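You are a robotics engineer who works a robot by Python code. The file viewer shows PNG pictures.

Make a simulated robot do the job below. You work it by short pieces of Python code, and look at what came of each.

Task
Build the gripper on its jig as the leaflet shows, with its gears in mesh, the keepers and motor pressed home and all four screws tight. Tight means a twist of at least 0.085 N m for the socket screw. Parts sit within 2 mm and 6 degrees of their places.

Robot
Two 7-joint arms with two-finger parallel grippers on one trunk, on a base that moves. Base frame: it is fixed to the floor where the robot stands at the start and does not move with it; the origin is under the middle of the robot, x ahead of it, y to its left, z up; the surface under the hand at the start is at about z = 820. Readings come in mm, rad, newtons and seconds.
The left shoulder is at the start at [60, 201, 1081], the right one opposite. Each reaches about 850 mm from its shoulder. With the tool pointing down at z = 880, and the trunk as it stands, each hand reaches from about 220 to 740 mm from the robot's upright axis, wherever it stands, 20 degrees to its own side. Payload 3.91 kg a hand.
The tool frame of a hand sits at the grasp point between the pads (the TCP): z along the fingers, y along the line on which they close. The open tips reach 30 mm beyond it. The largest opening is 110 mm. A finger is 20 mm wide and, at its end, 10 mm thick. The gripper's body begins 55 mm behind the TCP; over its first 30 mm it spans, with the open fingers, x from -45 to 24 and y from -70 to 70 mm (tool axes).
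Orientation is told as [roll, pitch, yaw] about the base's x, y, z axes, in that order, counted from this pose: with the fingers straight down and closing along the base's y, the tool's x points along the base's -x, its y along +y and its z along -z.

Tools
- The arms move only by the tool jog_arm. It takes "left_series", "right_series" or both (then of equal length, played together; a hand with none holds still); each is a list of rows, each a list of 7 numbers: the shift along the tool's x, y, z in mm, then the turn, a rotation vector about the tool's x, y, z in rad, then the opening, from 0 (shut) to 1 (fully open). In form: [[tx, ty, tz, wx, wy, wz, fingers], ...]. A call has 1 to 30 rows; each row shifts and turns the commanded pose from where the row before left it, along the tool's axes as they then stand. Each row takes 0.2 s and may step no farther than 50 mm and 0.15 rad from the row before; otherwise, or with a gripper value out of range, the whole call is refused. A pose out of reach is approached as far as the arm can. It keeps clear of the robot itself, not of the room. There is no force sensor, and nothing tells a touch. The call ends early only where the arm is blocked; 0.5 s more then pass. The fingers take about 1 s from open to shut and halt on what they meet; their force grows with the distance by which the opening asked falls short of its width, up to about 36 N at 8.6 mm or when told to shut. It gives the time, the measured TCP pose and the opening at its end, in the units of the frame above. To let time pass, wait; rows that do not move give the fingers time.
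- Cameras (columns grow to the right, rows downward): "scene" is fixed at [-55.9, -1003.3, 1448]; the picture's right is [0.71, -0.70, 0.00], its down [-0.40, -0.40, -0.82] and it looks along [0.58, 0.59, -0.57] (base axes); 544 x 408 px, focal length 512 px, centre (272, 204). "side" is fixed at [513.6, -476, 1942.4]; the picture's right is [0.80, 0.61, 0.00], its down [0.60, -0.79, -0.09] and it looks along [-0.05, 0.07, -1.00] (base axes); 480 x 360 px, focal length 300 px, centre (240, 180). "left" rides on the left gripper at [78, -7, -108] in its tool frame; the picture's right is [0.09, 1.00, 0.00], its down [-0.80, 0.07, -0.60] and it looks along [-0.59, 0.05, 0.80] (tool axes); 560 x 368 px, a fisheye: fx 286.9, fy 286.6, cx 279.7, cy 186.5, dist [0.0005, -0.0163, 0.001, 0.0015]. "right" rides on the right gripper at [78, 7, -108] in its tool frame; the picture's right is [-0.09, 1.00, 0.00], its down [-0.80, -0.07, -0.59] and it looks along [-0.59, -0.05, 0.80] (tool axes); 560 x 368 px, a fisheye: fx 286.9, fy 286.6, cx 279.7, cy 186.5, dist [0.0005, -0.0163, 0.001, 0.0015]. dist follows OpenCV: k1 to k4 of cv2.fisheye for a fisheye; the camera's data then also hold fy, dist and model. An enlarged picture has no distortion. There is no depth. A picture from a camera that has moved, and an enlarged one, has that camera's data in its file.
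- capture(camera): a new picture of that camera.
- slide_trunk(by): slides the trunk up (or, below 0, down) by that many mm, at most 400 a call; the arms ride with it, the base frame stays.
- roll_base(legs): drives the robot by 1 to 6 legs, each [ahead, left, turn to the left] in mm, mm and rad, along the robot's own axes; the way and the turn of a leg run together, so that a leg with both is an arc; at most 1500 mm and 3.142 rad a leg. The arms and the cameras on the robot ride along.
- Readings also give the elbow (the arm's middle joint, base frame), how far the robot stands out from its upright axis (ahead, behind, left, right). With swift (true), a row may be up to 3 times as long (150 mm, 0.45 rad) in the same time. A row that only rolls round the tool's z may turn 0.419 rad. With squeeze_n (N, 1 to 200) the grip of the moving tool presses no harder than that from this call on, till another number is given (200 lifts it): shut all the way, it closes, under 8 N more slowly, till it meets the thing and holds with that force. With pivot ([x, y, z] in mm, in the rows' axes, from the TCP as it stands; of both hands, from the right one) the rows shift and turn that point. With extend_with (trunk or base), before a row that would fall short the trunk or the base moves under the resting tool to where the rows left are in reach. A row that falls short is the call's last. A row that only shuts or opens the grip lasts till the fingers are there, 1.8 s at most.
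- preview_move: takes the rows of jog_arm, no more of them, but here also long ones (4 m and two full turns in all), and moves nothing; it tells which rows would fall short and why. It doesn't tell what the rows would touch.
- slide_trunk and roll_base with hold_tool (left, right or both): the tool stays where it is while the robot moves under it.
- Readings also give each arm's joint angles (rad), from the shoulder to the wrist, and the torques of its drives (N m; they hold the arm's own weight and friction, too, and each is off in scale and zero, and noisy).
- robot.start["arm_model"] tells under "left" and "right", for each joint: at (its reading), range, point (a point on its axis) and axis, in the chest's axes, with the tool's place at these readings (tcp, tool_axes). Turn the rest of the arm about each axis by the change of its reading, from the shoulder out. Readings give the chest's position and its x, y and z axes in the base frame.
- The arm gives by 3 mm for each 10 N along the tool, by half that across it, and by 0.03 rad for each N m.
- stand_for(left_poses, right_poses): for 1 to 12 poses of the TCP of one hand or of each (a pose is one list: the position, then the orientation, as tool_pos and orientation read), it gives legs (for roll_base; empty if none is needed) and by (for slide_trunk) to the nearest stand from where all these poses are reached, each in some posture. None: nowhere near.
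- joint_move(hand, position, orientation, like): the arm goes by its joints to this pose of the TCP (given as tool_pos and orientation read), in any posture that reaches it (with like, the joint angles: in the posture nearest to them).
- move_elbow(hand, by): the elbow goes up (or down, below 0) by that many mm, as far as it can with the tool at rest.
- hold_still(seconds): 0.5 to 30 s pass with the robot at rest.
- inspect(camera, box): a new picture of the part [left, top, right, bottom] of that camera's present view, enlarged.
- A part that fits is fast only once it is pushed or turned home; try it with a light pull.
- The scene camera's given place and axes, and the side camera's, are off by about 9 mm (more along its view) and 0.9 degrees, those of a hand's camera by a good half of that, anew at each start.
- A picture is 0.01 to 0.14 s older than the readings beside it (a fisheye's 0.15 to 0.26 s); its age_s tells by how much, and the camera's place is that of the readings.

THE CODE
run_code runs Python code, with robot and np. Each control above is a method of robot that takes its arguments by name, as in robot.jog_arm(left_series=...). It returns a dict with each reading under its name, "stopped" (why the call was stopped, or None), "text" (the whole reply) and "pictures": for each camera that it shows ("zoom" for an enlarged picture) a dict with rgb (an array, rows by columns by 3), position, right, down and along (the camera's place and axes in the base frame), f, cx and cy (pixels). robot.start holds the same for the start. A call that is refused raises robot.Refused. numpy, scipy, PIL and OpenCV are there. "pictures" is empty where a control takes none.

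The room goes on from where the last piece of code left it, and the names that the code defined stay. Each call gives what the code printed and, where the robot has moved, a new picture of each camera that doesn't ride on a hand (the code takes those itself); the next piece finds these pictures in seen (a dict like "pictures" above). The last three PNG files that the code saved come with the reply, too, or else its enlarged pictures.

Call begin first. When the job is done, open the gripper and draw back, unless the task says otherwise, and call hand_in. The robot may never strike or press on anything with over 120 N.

Request:
begin()

```text
The code runs in /workdir/runs/start0.
time_s: 0.0
left_tool_pos: [376.4, -24.4, 1103.4]
left_orientation: [0.001, 0.001, 0.0]
left_width: 109.9
left_joint angles: [-0.777, 0.494, -0.047, 1.618, -0.246, 1.278, 0.834]
left_joint torques: [-3.29, -10.17, 1.42, -6.16, -0.03, 0.06, 0.0]
left_elbow: [171.9, 198.7, 1397.5]
right_tool_pos: [367.7, -420.0, 1107.0]
right_orientation: [0.001, 0.001, 0.002]
right_width: 110.0
right_joint angles: [-0.159, 0.075, -0.583, 1.648, -0.288, 1.295, -0.36]
right_joint torques: [-3.13, -5.3, 1.02, -6.25, -0.01, -0.01, -0.02]
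right_elbow: [83.7, -312.5, 1399.4]
trunk travel left (down, up): [-525.0, 65.0]
robot x, y, heading: [-0.1, 1.4, -0.005]
stands out: [429.0, 287.0, 298.0, 490.0]
chest position: [1.2, -0.8, 1080.8]
chest axes: [[1.0, 0.0, -0.0014], [0.0, 1.0, 0.0009], [0.0014, -0.0009, 1.0]]
at 0 s; pictures: scene, side
```

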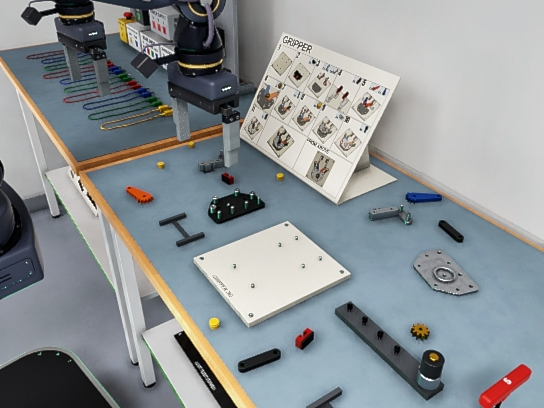

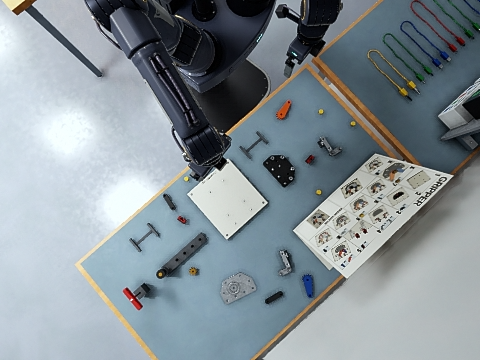

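```python
from PIL import Image
import os, json
print(robot.start.keys())
print(robot.start['arm_model'])
r=robot.inspect(camera='scene',box=[235,25,405,205])
print(r['text'])
print({k:(v.shape if k=='rgb' else v) for k,v in r['pictures']['zoom'].items()})
```

```text
dict_keys(['stopped', 'text', 'time_s', 'left_tool_pos', 'left_orientation', 'left_width', 'left_joint angles', 'left_joint torques', 'left_elbow', 'right_tool_pos', 'right_orientation', 'right_width', 'right_joint angles', 'right_joint torques', 'right_elbow', 'trunk travel left (down, up)', 'robot x, y, heading', 'stands out', 'chest position', 'chest axes', 'pictures', 'arm_model'])
{'left': {'at': [-0.7765, 0.49375, -0.0466, 1.61775, -0.24662, 1.27776, 0.83392], 'range': [[-2.25147, 2.25147], [-1.46608, 2.05949], [-2.56563, 2.56563], [0.03491, 2.6529], [-2.86234, 2.86234], [-2.00713, 2.00713], [-3.00197, 3.00197]], 'point': [[58.7, 147.1, -151.0], [58.5, 202.4, 0.1], [92.7, 201.5, 95.6], [172.4, 199.3, 318.4], [236.7, 128.5, 289.7], [373.3, -22.0, 228.8], [373.4, -22.0, 158.8]], 'axis': [[-0.0013, 0.3438, 0.9391], [0.7011, 0.6699, -0.2443], [-0.3368, 0.0092, -0.9415], [0.6711, 0.7037, -0.2332], [-0.6439, 0.7092, 0.2871], [0.7405, 0.672, 0.0007], [-0.0017, 0.0009, 1.0]], 'slides': [False, False, False, False, False, False, False], 'tcp': [373.6, -22.2, 23.8], 'tool_axes': [[-1.0, -0.0001, -0.0017], [-0.0001, 1.0, -0.0009], [0.0017, -0.0009, -1.0]]}, 'right': {'at': [-0.15882, 0.07522, -0.58259, 1.64829, -0.28798, 1.29451, -0.35884], 'range': [[-2.25147, 2.25147], [-1.46608, 2.05949], [-2.56563, 2.56563], [0.03491, 2.6529], [-2.86234, 2.86234], [-2.00713, 2.00713], [-3.00197, 3.00197]], 'point': [[58.7, -145.3, -150.7], [58.5, -200.4, 0.5], [65.9, -233.8, 95.9], [83.2, -311.9, 318.6], [173.1, -345.7, 291.6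], [364.3, -417.6, 234.1], [364.5, -417.6, 164.1]], 'axis': [[0.0013, 0.342, -0.9397], [-0.1586, 0.9279, 0.3375], [0.0729, -0.3299, 0.9412], [0.4093, 0.8705, 0.2734], [0.9011, -0.3387, -0.2708], [0.3518, 0.9361, 0.0], [0.0019, -0.0007, -1.0]], 'slides': [False, False, False, False, False, False, False], 'tcp': [364.7, -417.7, 29.1], 'tool_axes': [[-1.0, 0.0007, -0.0019], [0.0007, 1.0, -0.0007], [0.0019, -0.0007, -1.0]]}}
2.27 times; it has an f, cx and cy of its own
{'position': array([  -55.9, -1003.3,  1448. ]), 'right': array([ 0.7143, -0.6999,  0.    ]), 'down': array([-0.3957, -0.4038, -0.8249]), 'along': array([ 0.5773,  0.5892, -0.5653]), 'f': 1160.5, 'cx': 163.2, 'cy': 405.7, 'age_s': 0.048, 'rgb': (408, 544, 3)}
at 0 s; pictures: 002_zoom.png
```

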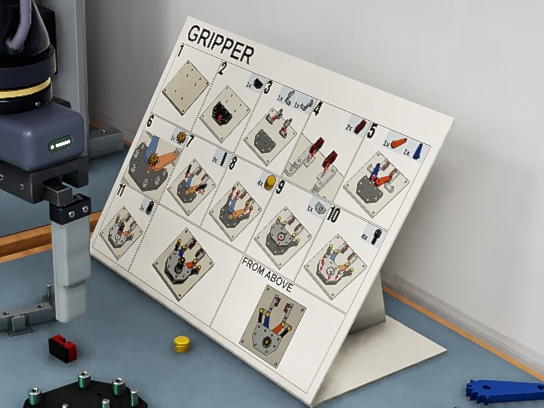

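```python
def save(rgb,name,scale=1):
    im=Image.fromarray(np.asarray(rgb).astype(np.uint8))
    if scale!=1: im=im.resize((int(im.width*scale),int(im.height*scale)),Image.LANCZOS)
    im.save(name)
def zoom(cam,box,name=None,scale=1):
    r=robot.inspect(camera=cam,box=[int(b) for b in box])
    p=r['pictures']['zoom']
    if name: save(p['rgb'],name,scale)
    return p
a=zoom('scene',[255,40,345,108],'a.png',2)
a=zoom('scene',[305,60,395,128],'b.png',2)
a=zoom('scene',[240,75,330,143],'c.png',2)
```

```text
at 0 s; pictures: a.png, b.png, c.png
```

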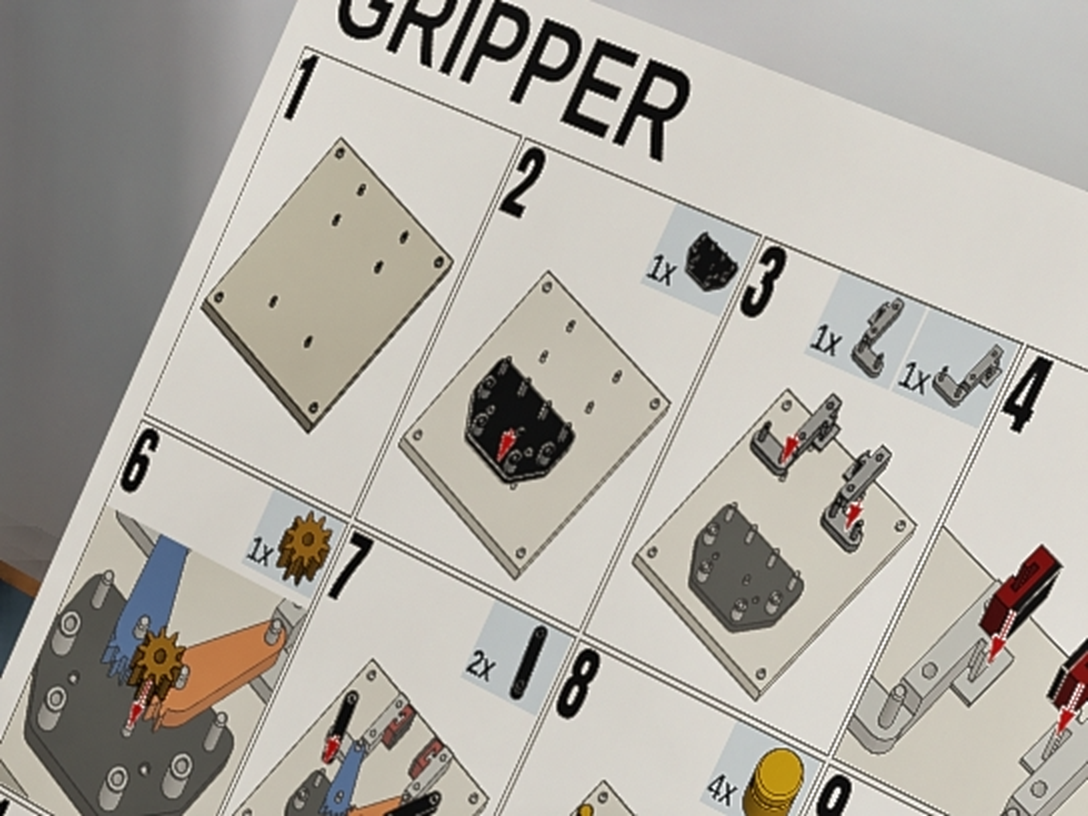

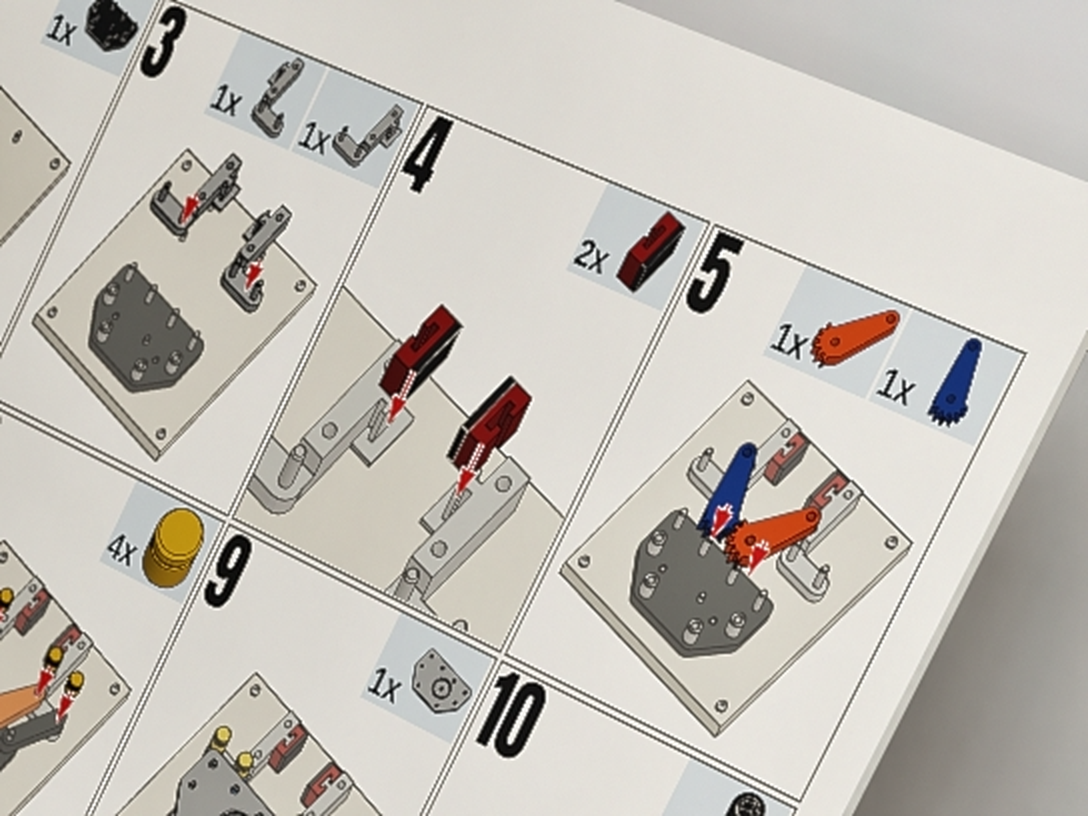

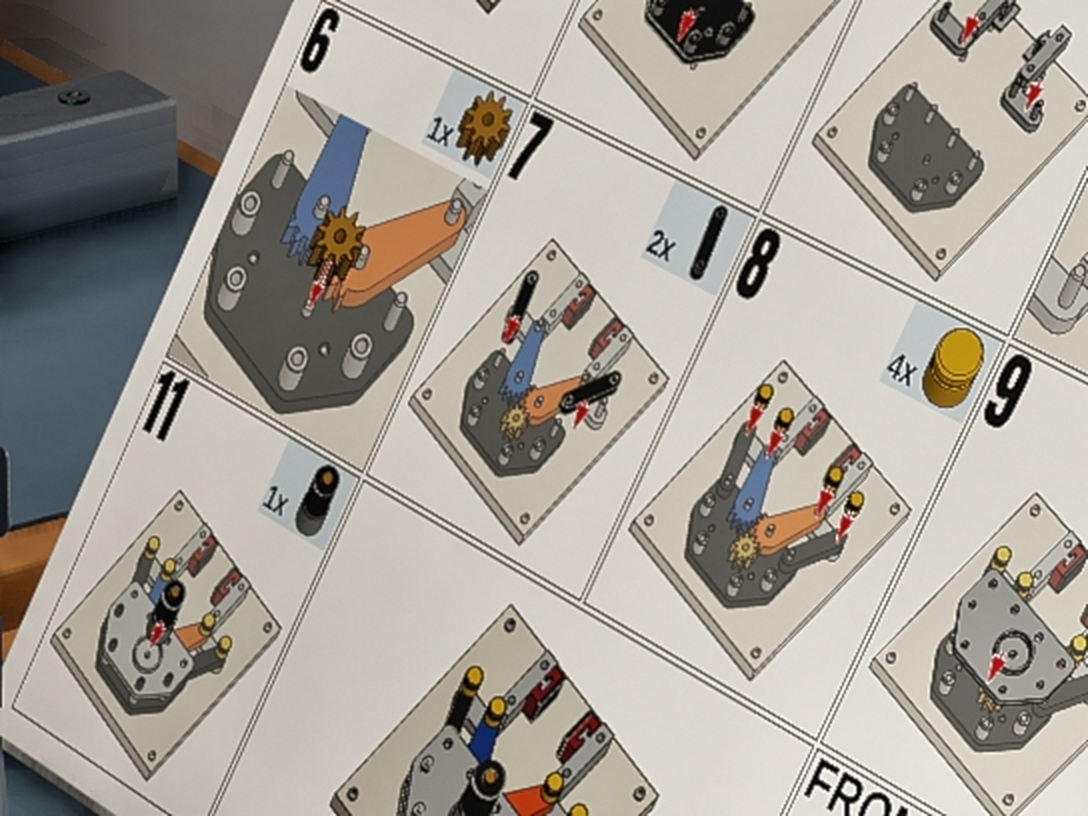

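```python
a=zoom('scene',[295,100,385,168],'a.png',2)
a=zoom('scene',[255,115,345,183],'b.png',2)
a=zoom('side',[300,170,380,230],'c.png',2)
```

```text
at 0 s; pictures: a.png, b.png, c.png
```

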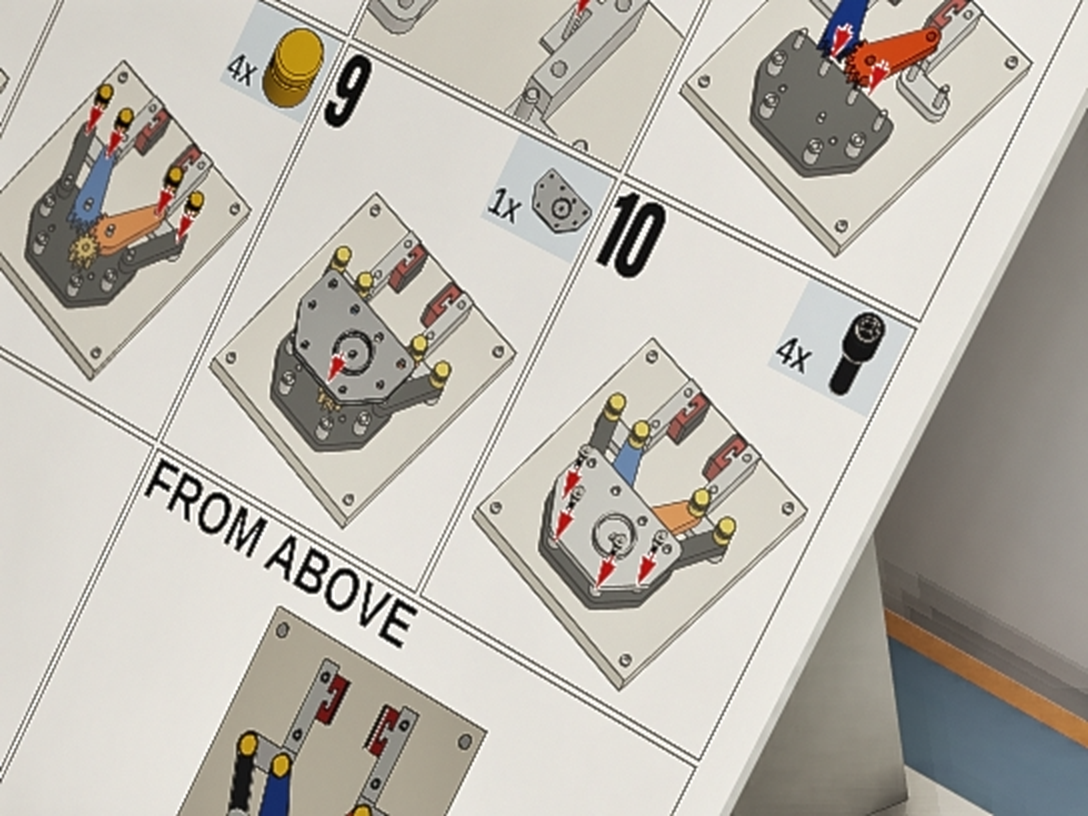

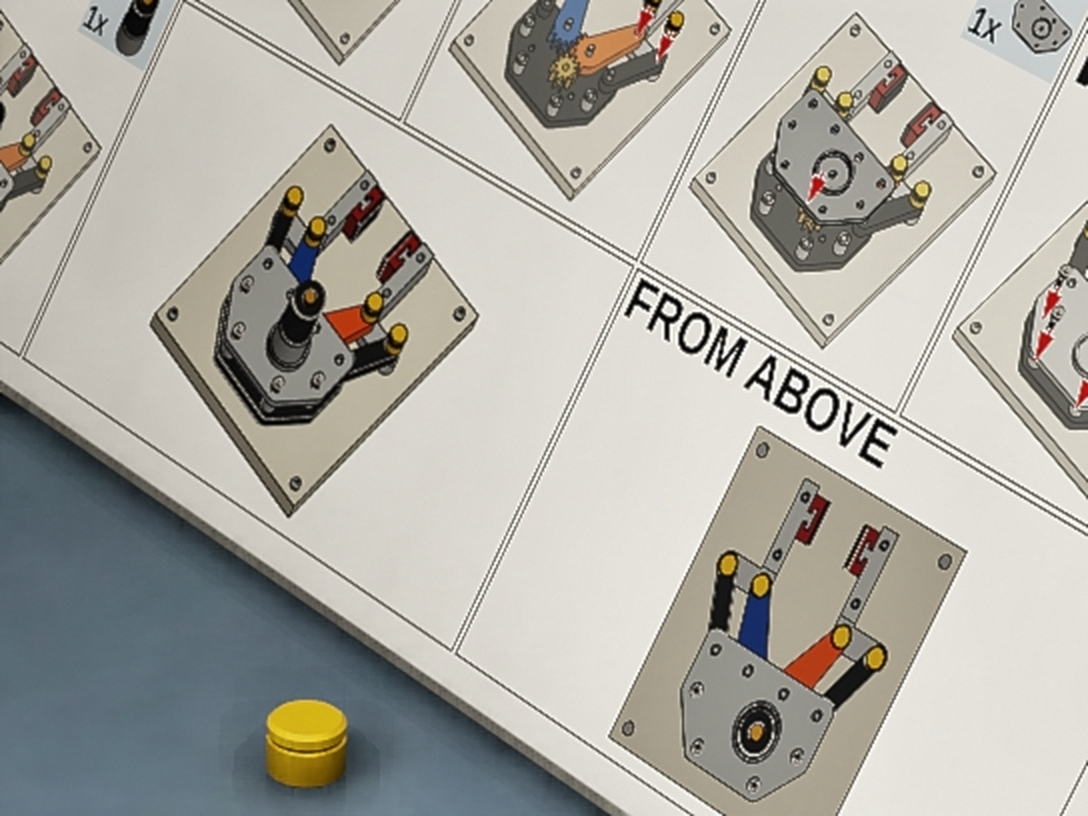

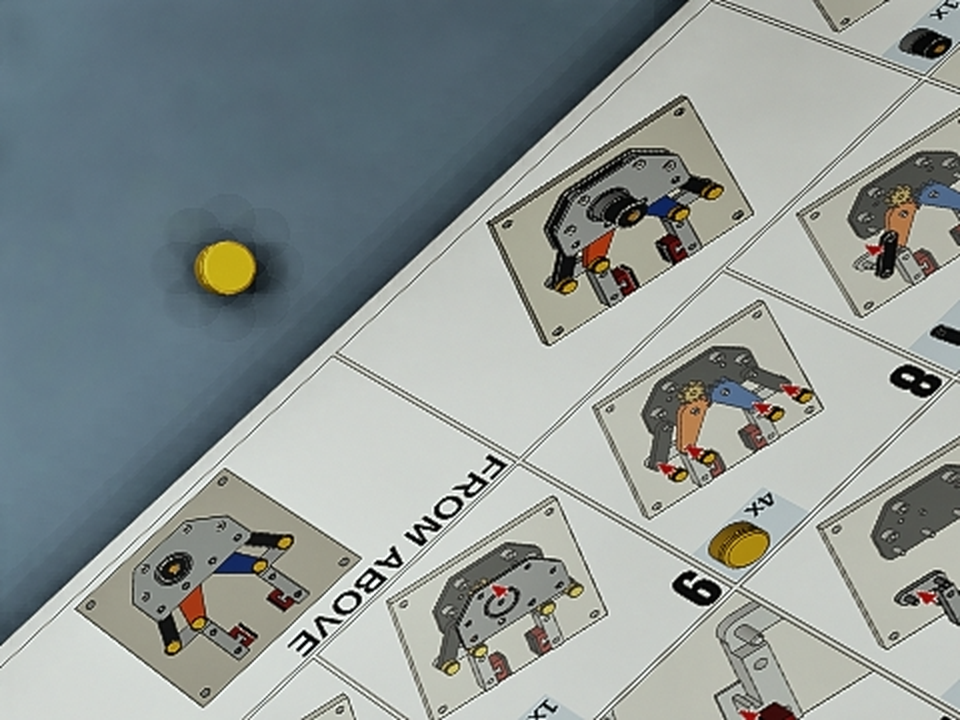

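```python
a=zoom('side',[200,80,360,200],'a.png',2)
a=zoom('side',[90,160,250,320],'b.png',2)
a=zoom('side',[190,200,350,320],'c.png',2)
```

```text
at 0 s; pictures: a.png, b.png, c.png
```

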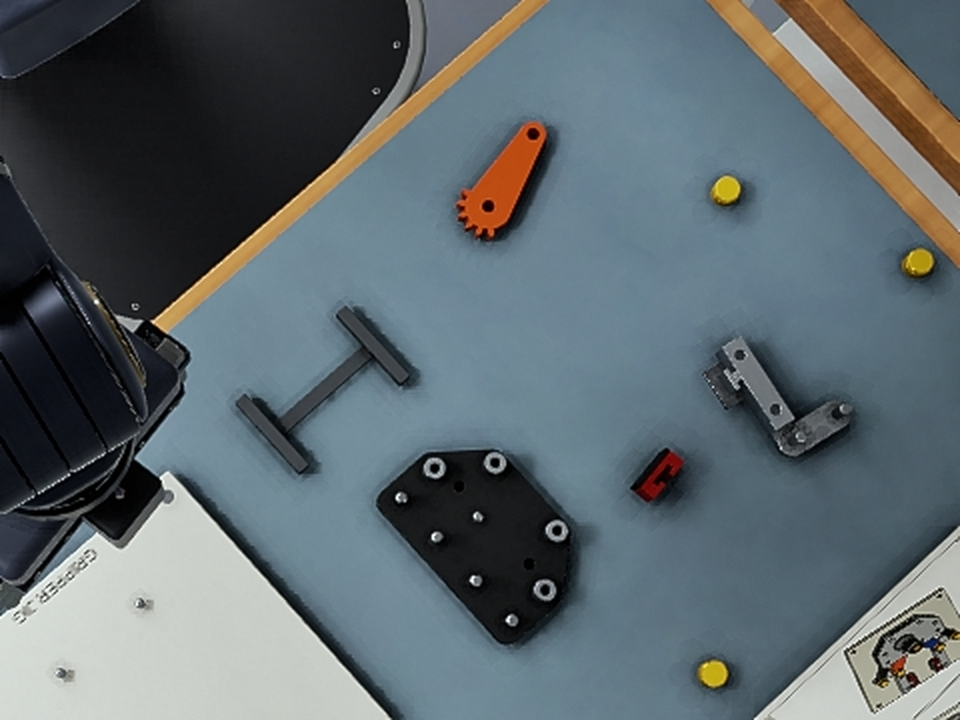

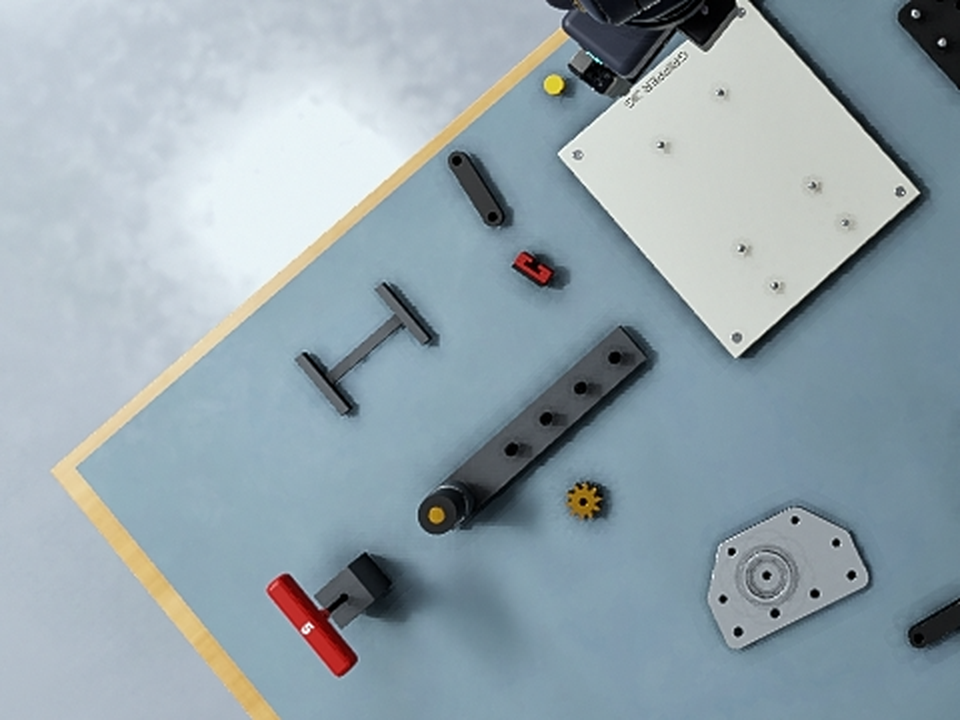

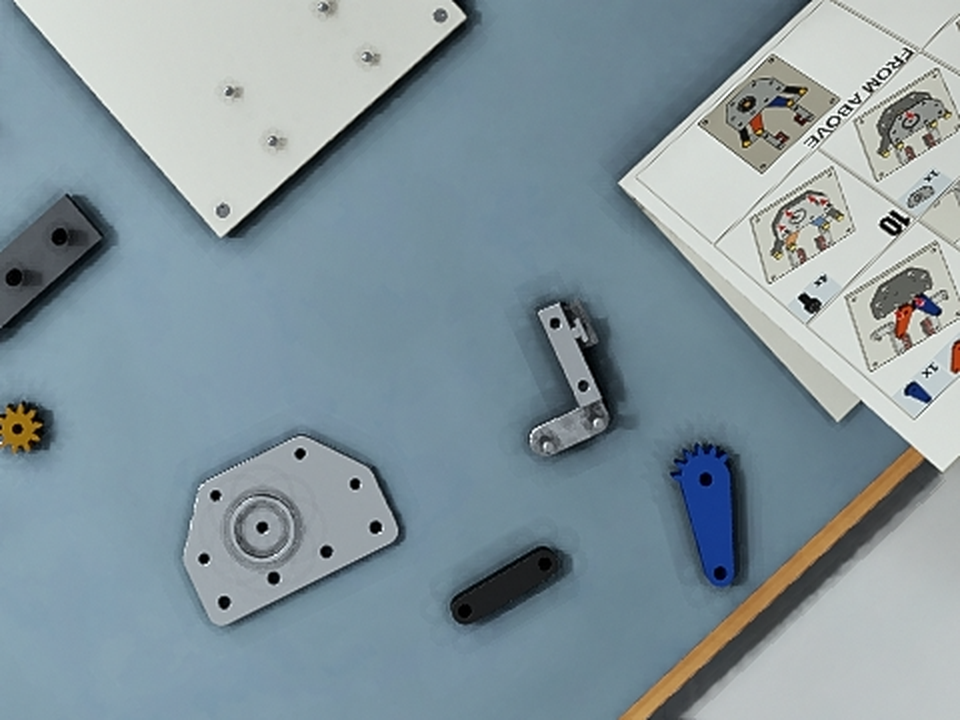

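```python
a=zoom('scene',[110,130,300,260],'a.png',2)
a=zoom('scene',[300,270,544,408],'b.png',2)
a=zoom('scene',[340,170,500,310],'c.png',2)
```

```text
at 0 s; pictures: a.png, b.png, c.png
```

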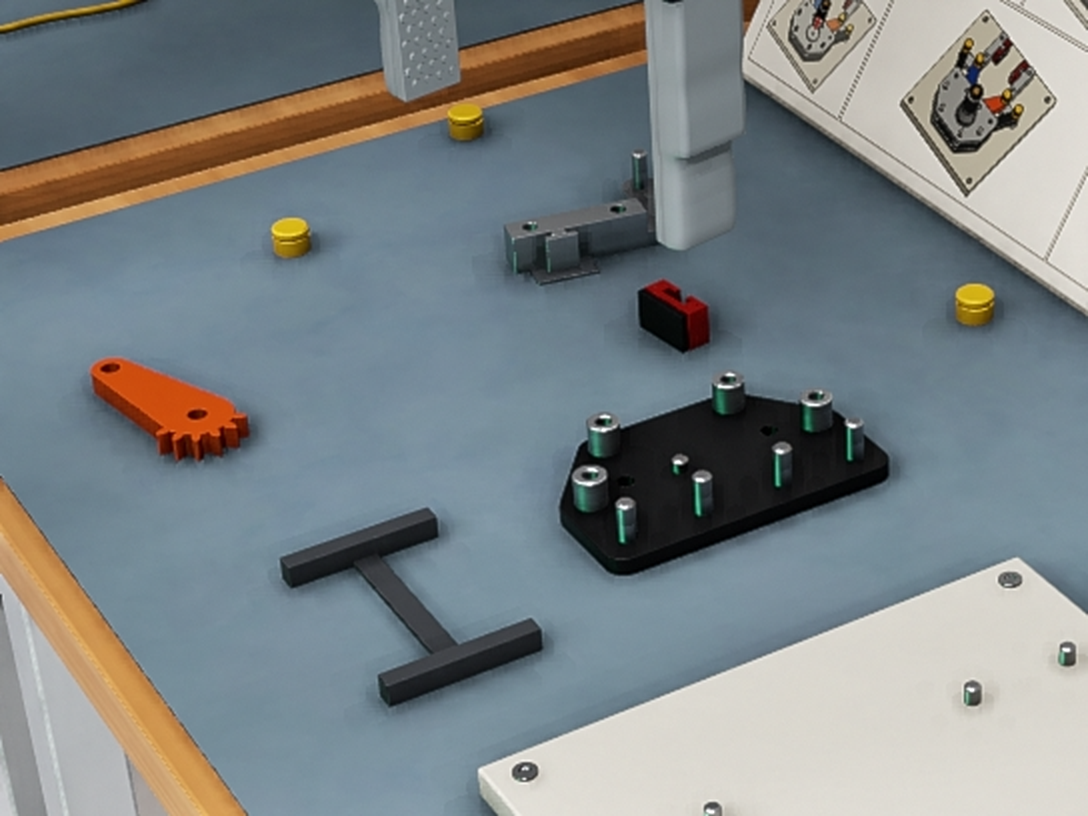

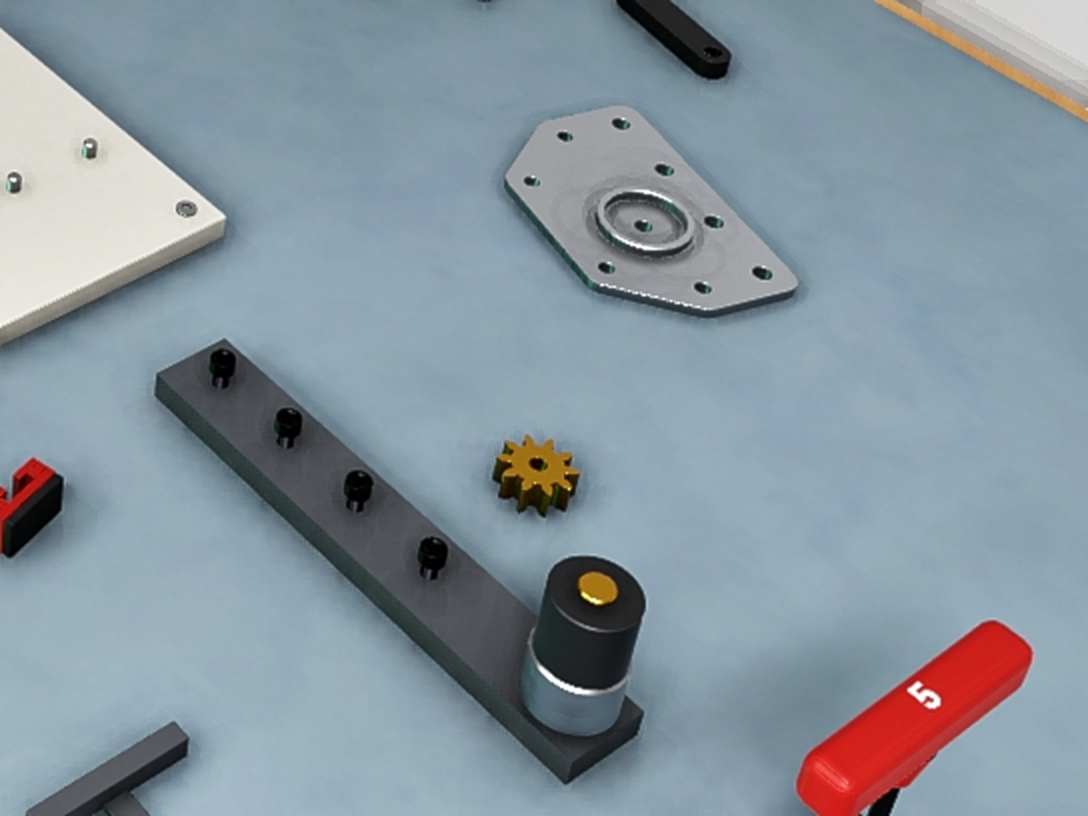

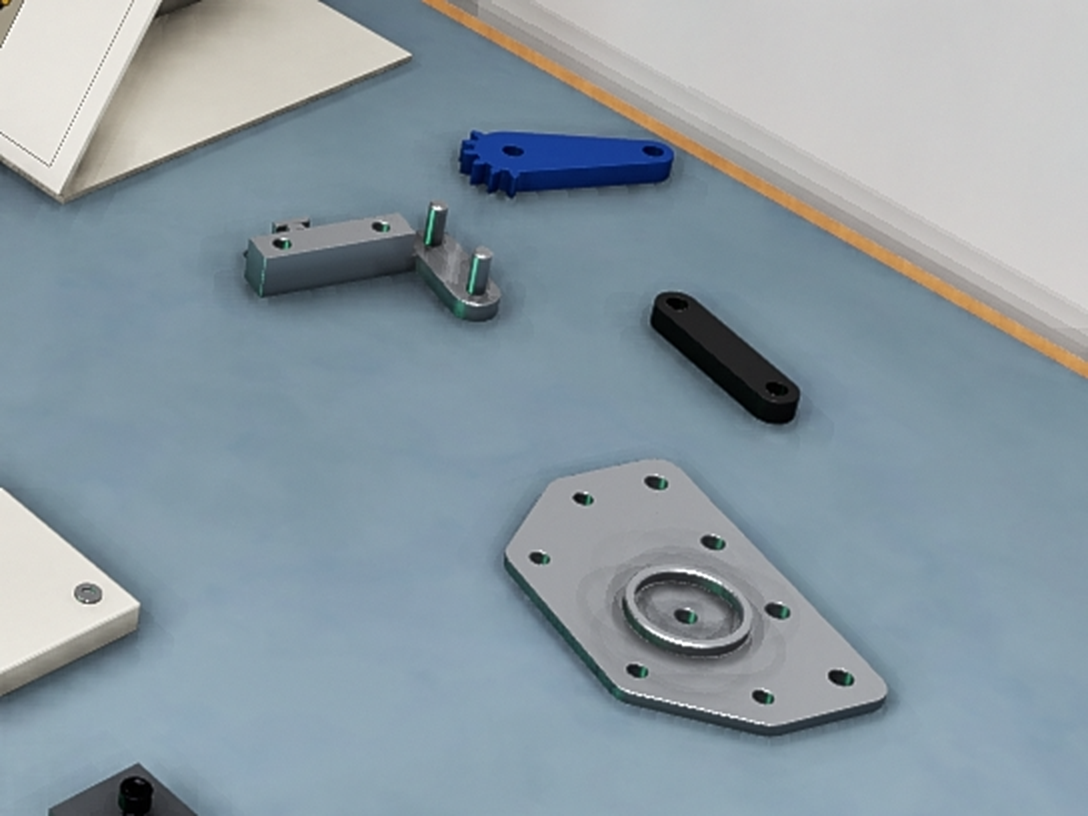

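```python
import cv2, time, pickle
from scipy.spatial.transform import Rotation as Rot
from scipy.optimize import least_squares
np.set_printoptions(precision=3,suppress=True,linewidth=160)
R0=np.diag([-1.,1,-1])
def Rof(o): return Rot.from_euler('xyz',o).as_matrix()@R0
def oof(R): return Rot.from_matrix(R@R0.T).as_euler('xyz')
def ray(p,u,v):
    if p.get('model')=='fisheye' or ('dist' in p and p['dist'] is not None):
        K=np.array([[p['f'],0,p['cx']],[0,p.get('fy',p['f']),p['cy']],[0,0,1.]])
        xy=cv2.fisheye.undistortPoints(np.array([[[u,v]]],float),K,np.array(p['dist'],float)).ravel()
        x,y=xy
    else:
        x=(u-p['cx'])/p['f']; y=(v-p['cy'])/p['f']
    d=np.array(p['right'])*x+np.array(p['down'])*y+np.array(p['along'])
    return d/np.linalg.norm(d)
def hit(p,u,v,z):
    d=ray(p,u,v); o=np.array(p['position']); return o+d*(z-o[2])/d[2]
S=robot.start['pictures']['side']; SC=robot.start['pictures']['scene']
def sidez(box,u,v,z=825,sc=2):
    w=box[2]-box[0]; h=box[3]-box[1]
    k=min(480/w,360/h)*sc
    cx=(box[0]+box[2])/2; cy=(box[1]+box[3])/2
    return hit(S,cx+(u-240*sc)/k,cy+(v-180*sc)/k,z)
A=[200,80,360,200];B=[90,160,250,320];C=[190,200,350,320]
for n,b,u,v,z in [('orange piv',A,488,206,830),('orange tip',A,533,133,830),('k1',A,726,189,832),('k2',A,918,262,832),('k3',A,712,673,832),('k4',B,554,85,832),
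 ('jawA h1',A,740,355,835),('jawA h2',A,776,409,835),('jawA p1',A,800,438,840),('jawA p2',A,843,409,840),('padA',A,658,476,835),('base h1',A,459,486,828),('base h2',A,529,564,828),
 ('I1',A,325,390,825),('link1a',B,457,160,828),('link1b',B,492,217,828),('padB',B,533,268,835),('I2',B,366,348,825),('s1',B,614,357,845),('s4',B,511,449,845),('motor',B,436,515,890),('pinion',B,584,500,830),('key',B,310,625,950),('keyblock',B,345,598,870),
 ('cover c',B,766,575,825),('jig p1',B,721,92,835),('jig p2',B,661,145,835),('jig p3',B,813,185,835),('jig p4',B,845,222,835),('jig p5',B,742,248,835),('jig p6',B,775,286,835),
 ('jig c1',B,559,154,832),('jig c2',B,737,357,832),('jig c3',B,920,192,832),
 ('jawB h1',C,555,323,835),('jawB h2',C,583,386,835),('jawB p1',C,597,423,840),('jawB p2',C,547,445,840),('blue piv',C,705,479,830),('blue tip',C,720,573,830),('link2a',C,464,610,828),('link2b',C,545,563,828),('leaf corner',C,620,183,822),('table edge',C,780,570,820),('table corner',B,52,470,820),('table e2',B,560,30,820),('table e3',A,540,0,820)]:
    print(n,sidez(b,u,v,z).round(0))
r=robot.capture(camera='left'); print({k:(v.shape if k=='rgb' else v) for k,v in r['pictures']['left'].items()}); save(r['pictures']['left']['rgb'],'a.png',2); print(r['text'])
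r=robot.capture(camera='right'); save(r['pictures']['right']['rgb'],'b.png',2)
```

```text
orange piv [ 428. -105.  830.]
orange tip [422. -50. 830.]
k1 [541.  -6. 832.]
k2 [665.  29. 832.]
k3 [ 714. -259.  832.]
k4 [ 294. -517.  832.]
jawA h1 [610. -88. 835.]
jawA h2 [ 648. -102.  835.]
jawA p1 [ 670. -109.  840.]
jawA p2 [681. -79. 840.]
padA [ 615. -181.  835.]
base h1 [ 520. -259.  828.]
base h2 [ 584. -272.  828.]
I1 [ 417. -261.  825.]
link1a [ 268. -614.  828.]
link1b [ 320. -633.  828.]
padB [ 374. -644.  835.]
I2 [ 304. -780.  825.]
s1 [ 471. -659.  845.]
s4 [ 450. -766.  845.]
motor [ 438. -827.  890.]
pinion [ 521. -766.  830.]
key [ 419. -922.  950.]
keyblock [ 420. -925.  870.]
cover c [ 674. -725.  825.]
jig p1 [ 408. -438.  835.]
jig p2 [ 395. -502.  835.]
jig p3 [ 514. -453.  835.]
jig p4 [ 553. -461.  835.]
jig p5 [ 499. -528.  835.]
jig p6 [ 539. -536.  835.]
jig c1 [ 333. -559.  832.]
jig c2 [ 550. -601.  832.]
jig c3 [ 587. -404.  832.]
jawB h1 [ 741. -520.  835.]
jawB h2 [ 776. -539.  835.]
jawB p1 [ 795. -551.  840.]
jawB p2 [ 779. -580.  840.]
blue piv [ 869. -539.  830.]
blue tip [ 908. -578.  830.]
link2a [ 800. -689.  828.]
link2b [ 822. -637.  828.]
leaf corner [ 725. -428.  822.]
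table edge [ 940. -556.  820.]
table corner [  162. -1012.   820.]
table e2 [ 267. -478.  820.]
table e3 [373.  27. 820.]
{'position': array([ 297.7,  -30.9, 1211.1]), 'right': array([-0.089,  0.996,  0.001]), 'down': array([0.801, 0.071, 0.595]), 'along': array([ 0.592,  0.053, -0.804]), 'f': 286.9, 'cx': 279.7, 'cy': 186.5, 'fy': 286.6, 'dist': array([ 0.001, -0.016,  0.001,  0.002]), 'model': 'fisheye', 'age_s': 0.214, 'rgb': (368, 560, 3)}
taken
at 0 s; pictures: a.png, b.png
```

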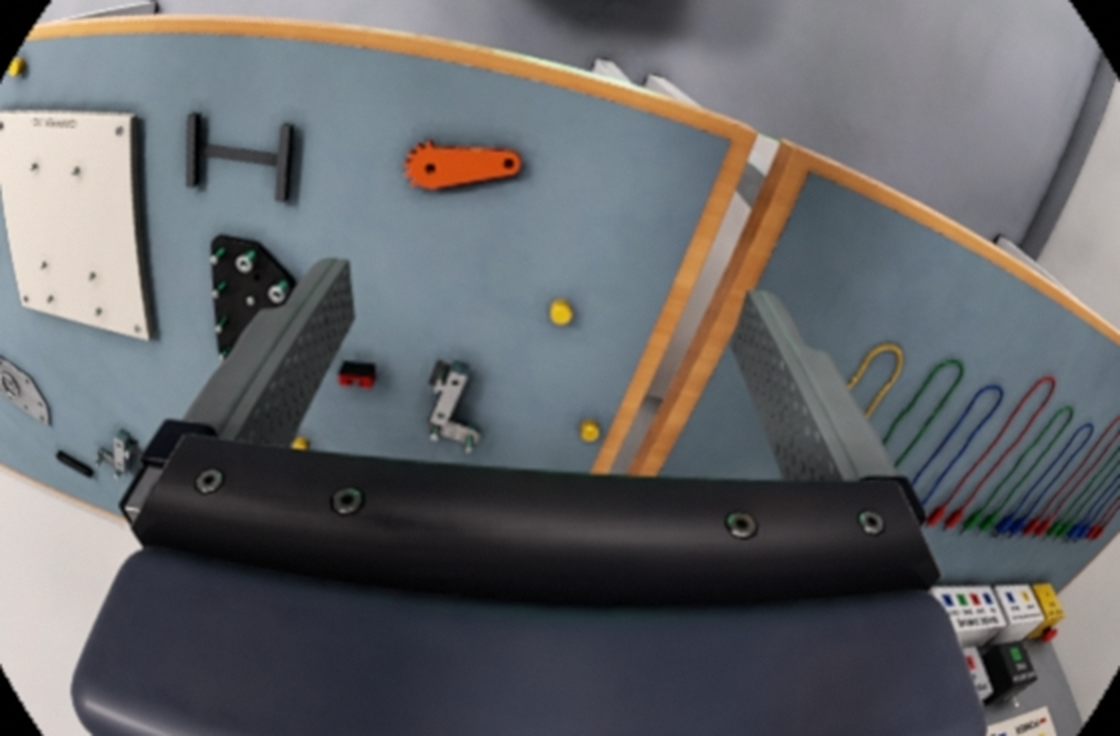

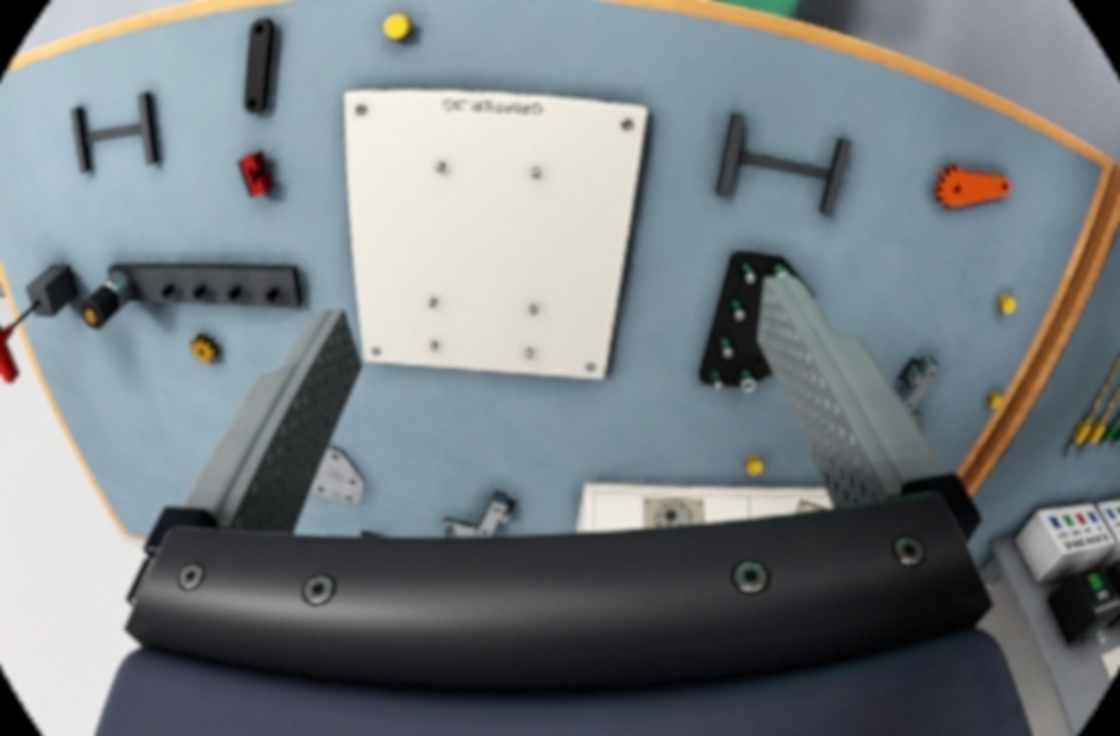

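```python
a=zoom('scene',[0,150,300,408],'a.png',2)
a=zoom('left',[190,150,290,240],'b.png',2); print({k:(v.shape if k=='rgb' else v) for k,v in a.items()})
a=zoom('right',[190,60,290,130],'c.png',2); print({k:(v.shape if k=='rgb' else v) for k,v in a.items()})
print(robot.stand_for(right_poses=[[885,-555,855,0,0,0]]))
print(robot.stand_for(left_poses=[[885,-555,855,0,0,0]]))
```

```text
{'position': array([ 297.7,  -30.9, 1211.1]), 'right': array([-0.089,  0.996,  0.001]), 'down': array([0.801, 0.071, 0.595]), 'along': array([ 0.592,  0.053, -0.804]), 'f': 1541.1, 'cx': 504.0, 'cy': 231.4, 'age_s': 0.214, 'rgb': (560, 560, 3)}
{'position': array([ 291.1, -412.9, 1216.2]), 'right': array([0.089, 0.996, 0.002]), 'down': array([ 0.802, -0.072,  0.593]), 'along': array([ 0.591, -0.052, -0.805]), 'f': 1449.7, 'cx': 504.0, 'cy': 780.3, 'age_s': 0.231, 'rgb': (560, 560, 3)}
{'stopped': None, 'text': 'legs: None\nby: None', 'legs': None, 'by': None, 'pictures': {}}
{'stopped': None, 'text': 'legs: None\nby: None', 'legs': None, 'by': None, 'pictures': {}}
at 0 s; pictures: scene, side, a.png, b.png, c.png
```

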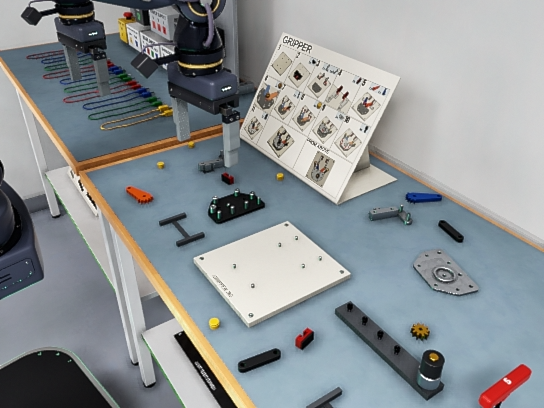

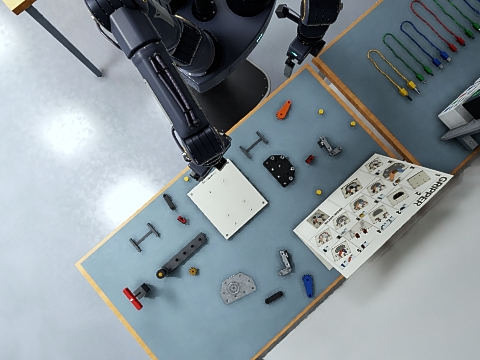

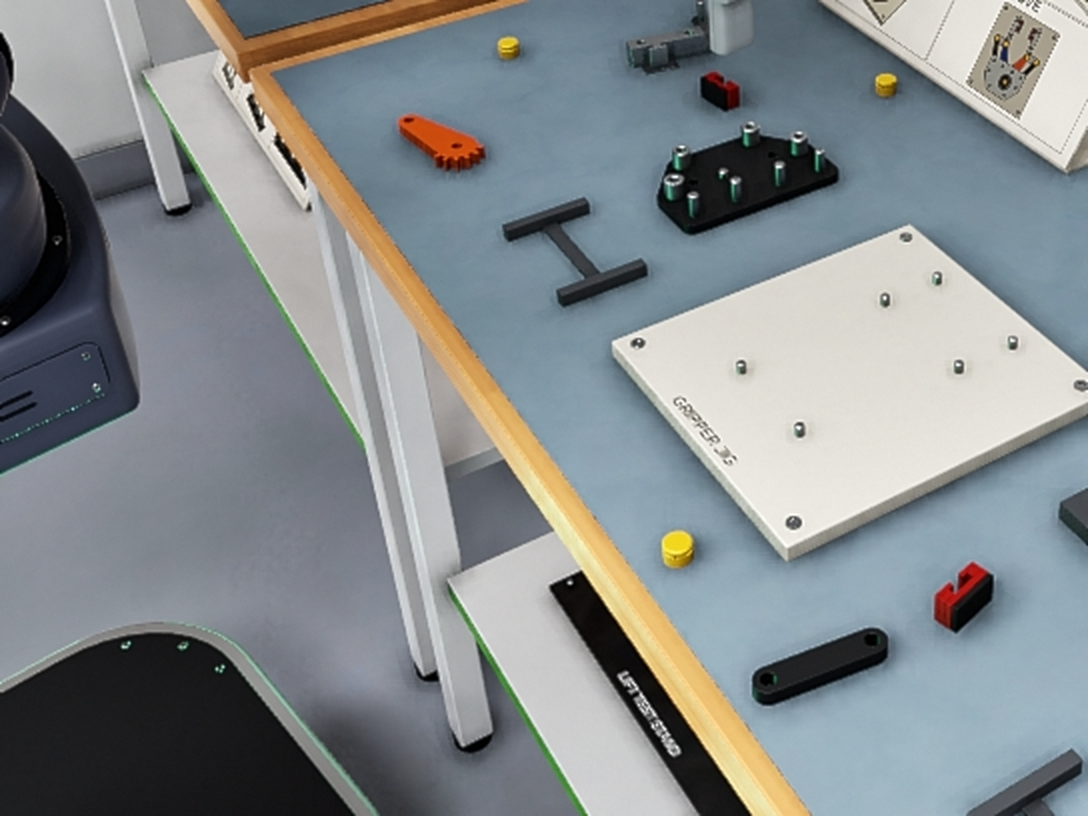

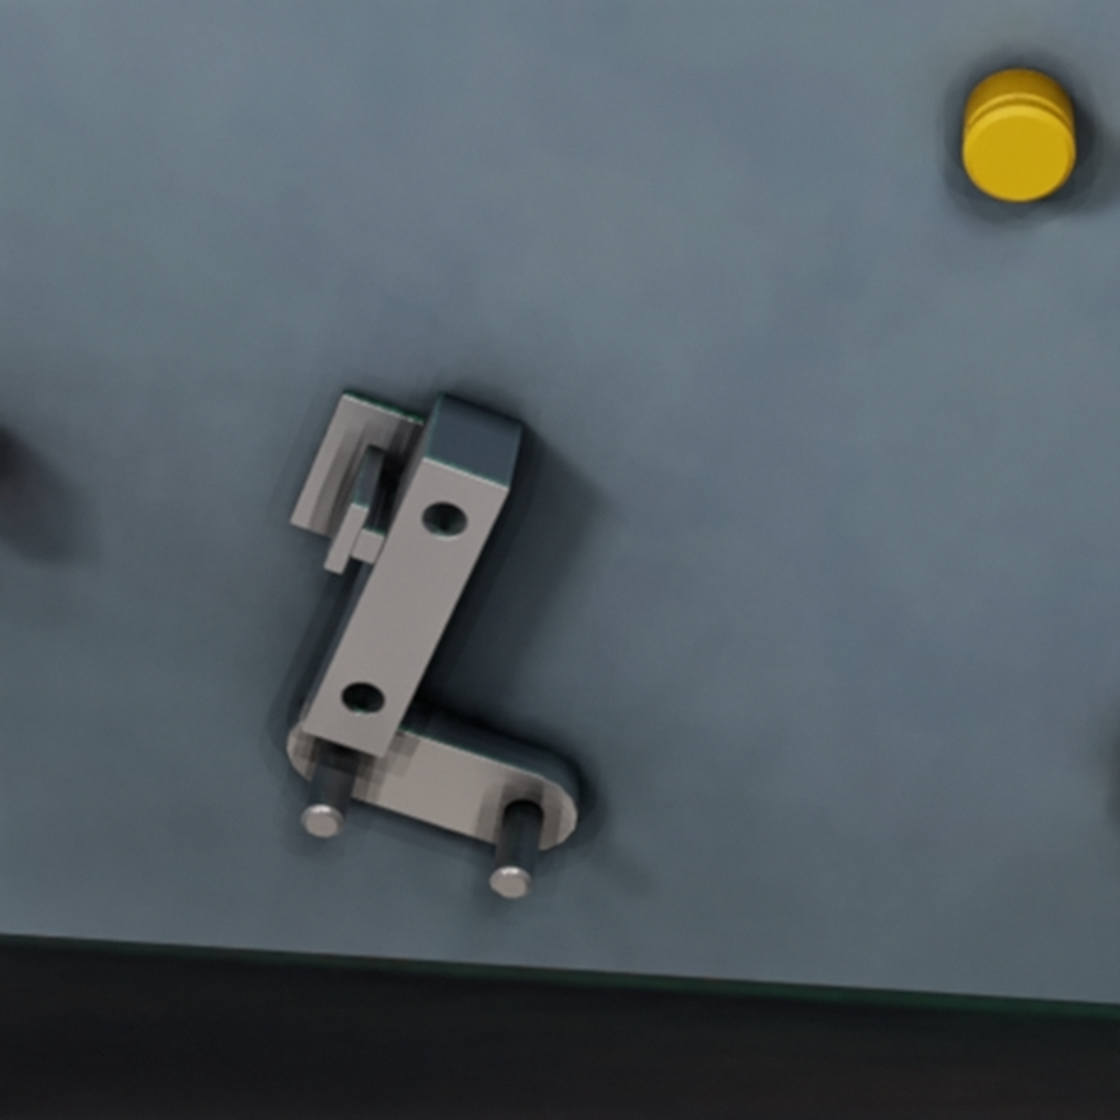

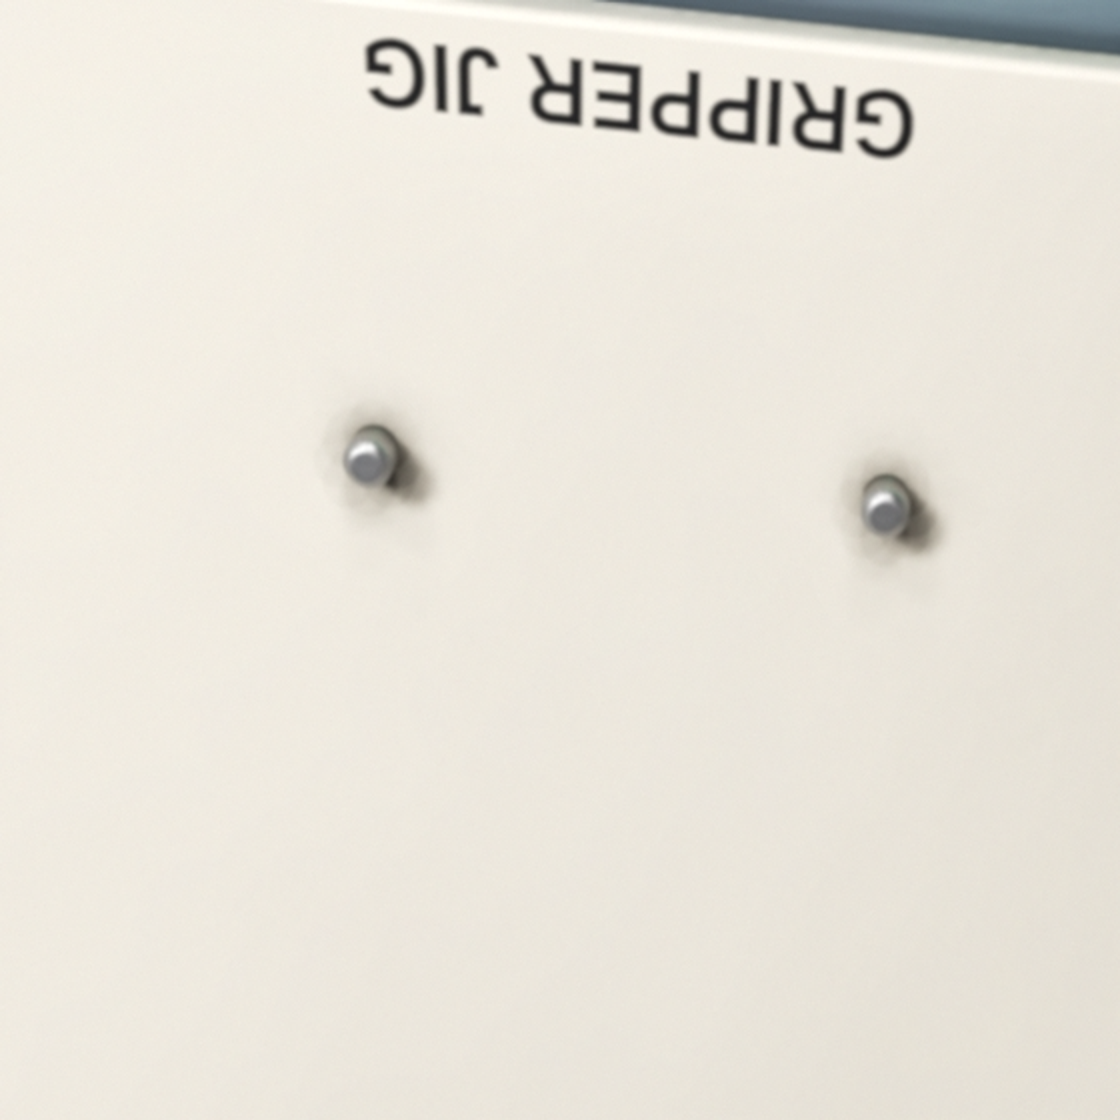

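```python
def sf(h,poses):
    r=robot.stand_for(**{h+'_poses':poses}); return r['legs'],r['by']
for h in ['right','left']:
  for name,p in [('blue',[880,-550,855]),('link2',[811,-663,855]),('jawB',[760,-530,860]),('cover',[674,-725,855]),('jig',[460,-480,870]),('k2',[665,29,855])]:
    for pitch in [0,-0.3,-0.6]:
        print(h,name,pitch,sf(h,[p+[0,pitch,-0.2]]))
```

```text
right blue 0 (None, None)
right blue -0.3 (None, None)
right blue -0.6 ([[0.0, -450.0, 0.0], [0.0, 0.0, 1.047]], -200.0)
right link2 0 (None, None)
right link2 -0.3 ([[0.0, -450.0, 0.0], [0.0, 0.0, 1.047]], -200.0)
right link2 -0.6 ([[0.0, -450.0, 0.0], [0.0, 0.0, 1.047]], -200.0)
right jawB 0 ([[0.0, -225.0, 0.0], [0.0, 0.0, 1.047]], 0.0)
right jawB -0.3 ([[0.0, -225.0, 0.0], [0.0, 0.0, 0.524]], 0.0)
right jawB -0.6 ([[0.0, -225.0, 0.0], [0.0, 0.0, 0.524]], 0.0)
right cover 0 ([[0.0, -375.0, 0.0], [0.0, 0.0, 0.262]], 0.0)
right cover -0.3 ([[0.0, -375.0, 0.0], [0.0, 0.0, 0.262]], 0.0)
right cover -0.6 ([[0.0, -375.0, 0.0]], 0.0)
right jig 0 ([], 0.0)
right jig -0.3 ([], 0.0)
right jig -0.6 ([], 0.0)
right k2 0 ([[75.0, 75.0, 0.0], [0.0, 0.0, 0.262]], 0.0)
right k2 -0.3 ([[75.0, 75.0, 0.0]], 0.0)
right k2 -0.6 ([[0.0, 0.0, 0.262]], 0.0)
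left blue 0 (None, None)
left blue -0.3 (None, None)
left blue -0.6 ([[0.0, -375.0, 0.0], [0.0, 0.0, -1.571]], 0.0)
left link2 0 (None, None)
left link2 -0.3 ([[0.0, -375.0, 0.0], [0.0, 0.0, -1.571]], 0.0)
left link2 -0.6 ([[0.0, -375.0, 0.0], [0.0, 0.0, -1.571]], 0.0)
left jawB 0 ([[0.0, -375.0, 0.0], [0.0, 0.0, -1.571]], 0.0)
left jawB -0.3 ([[0.0, -300.0, 0.0], [0.0, 0.0, -1.571]], 0.0)
left jawB -0.6 ([[0.0, -450.0, 0.0], [0.0, 0.0, -0.524]], 0.0)
left cover 0 ([[0.0, -375.0, 0.0], [0.0, 0.0, -1.571]], 0.0)
left cover -0.3 ([[0.0, -375.0, 0.0], [0.0, 0.0, -1.571]], 0.0)
left cover -0.6 ([[-75.0, -675.0, 0.0], [0.0, 0.0, -0.524]], 0.0)
left jig 0 ([[0.0, -375.0, 0.0]], 0.0)
left jig -0.3 ([[0.0, -300.0, 0.0]], 0.0)
left jig -0.6 ([[0.0, -225.0, 0.0]], 0.0)
left k2 0 ([[75.0, 0.0, 0.0], [0.0, 0.0, -0.262]], 0.0)
left k2 -0.3 ([[75.0, 0.0, 0.0]], 0.0)
left k2 -0.6 ([], 0.0)
at 0 s; pictures: scene, side
```

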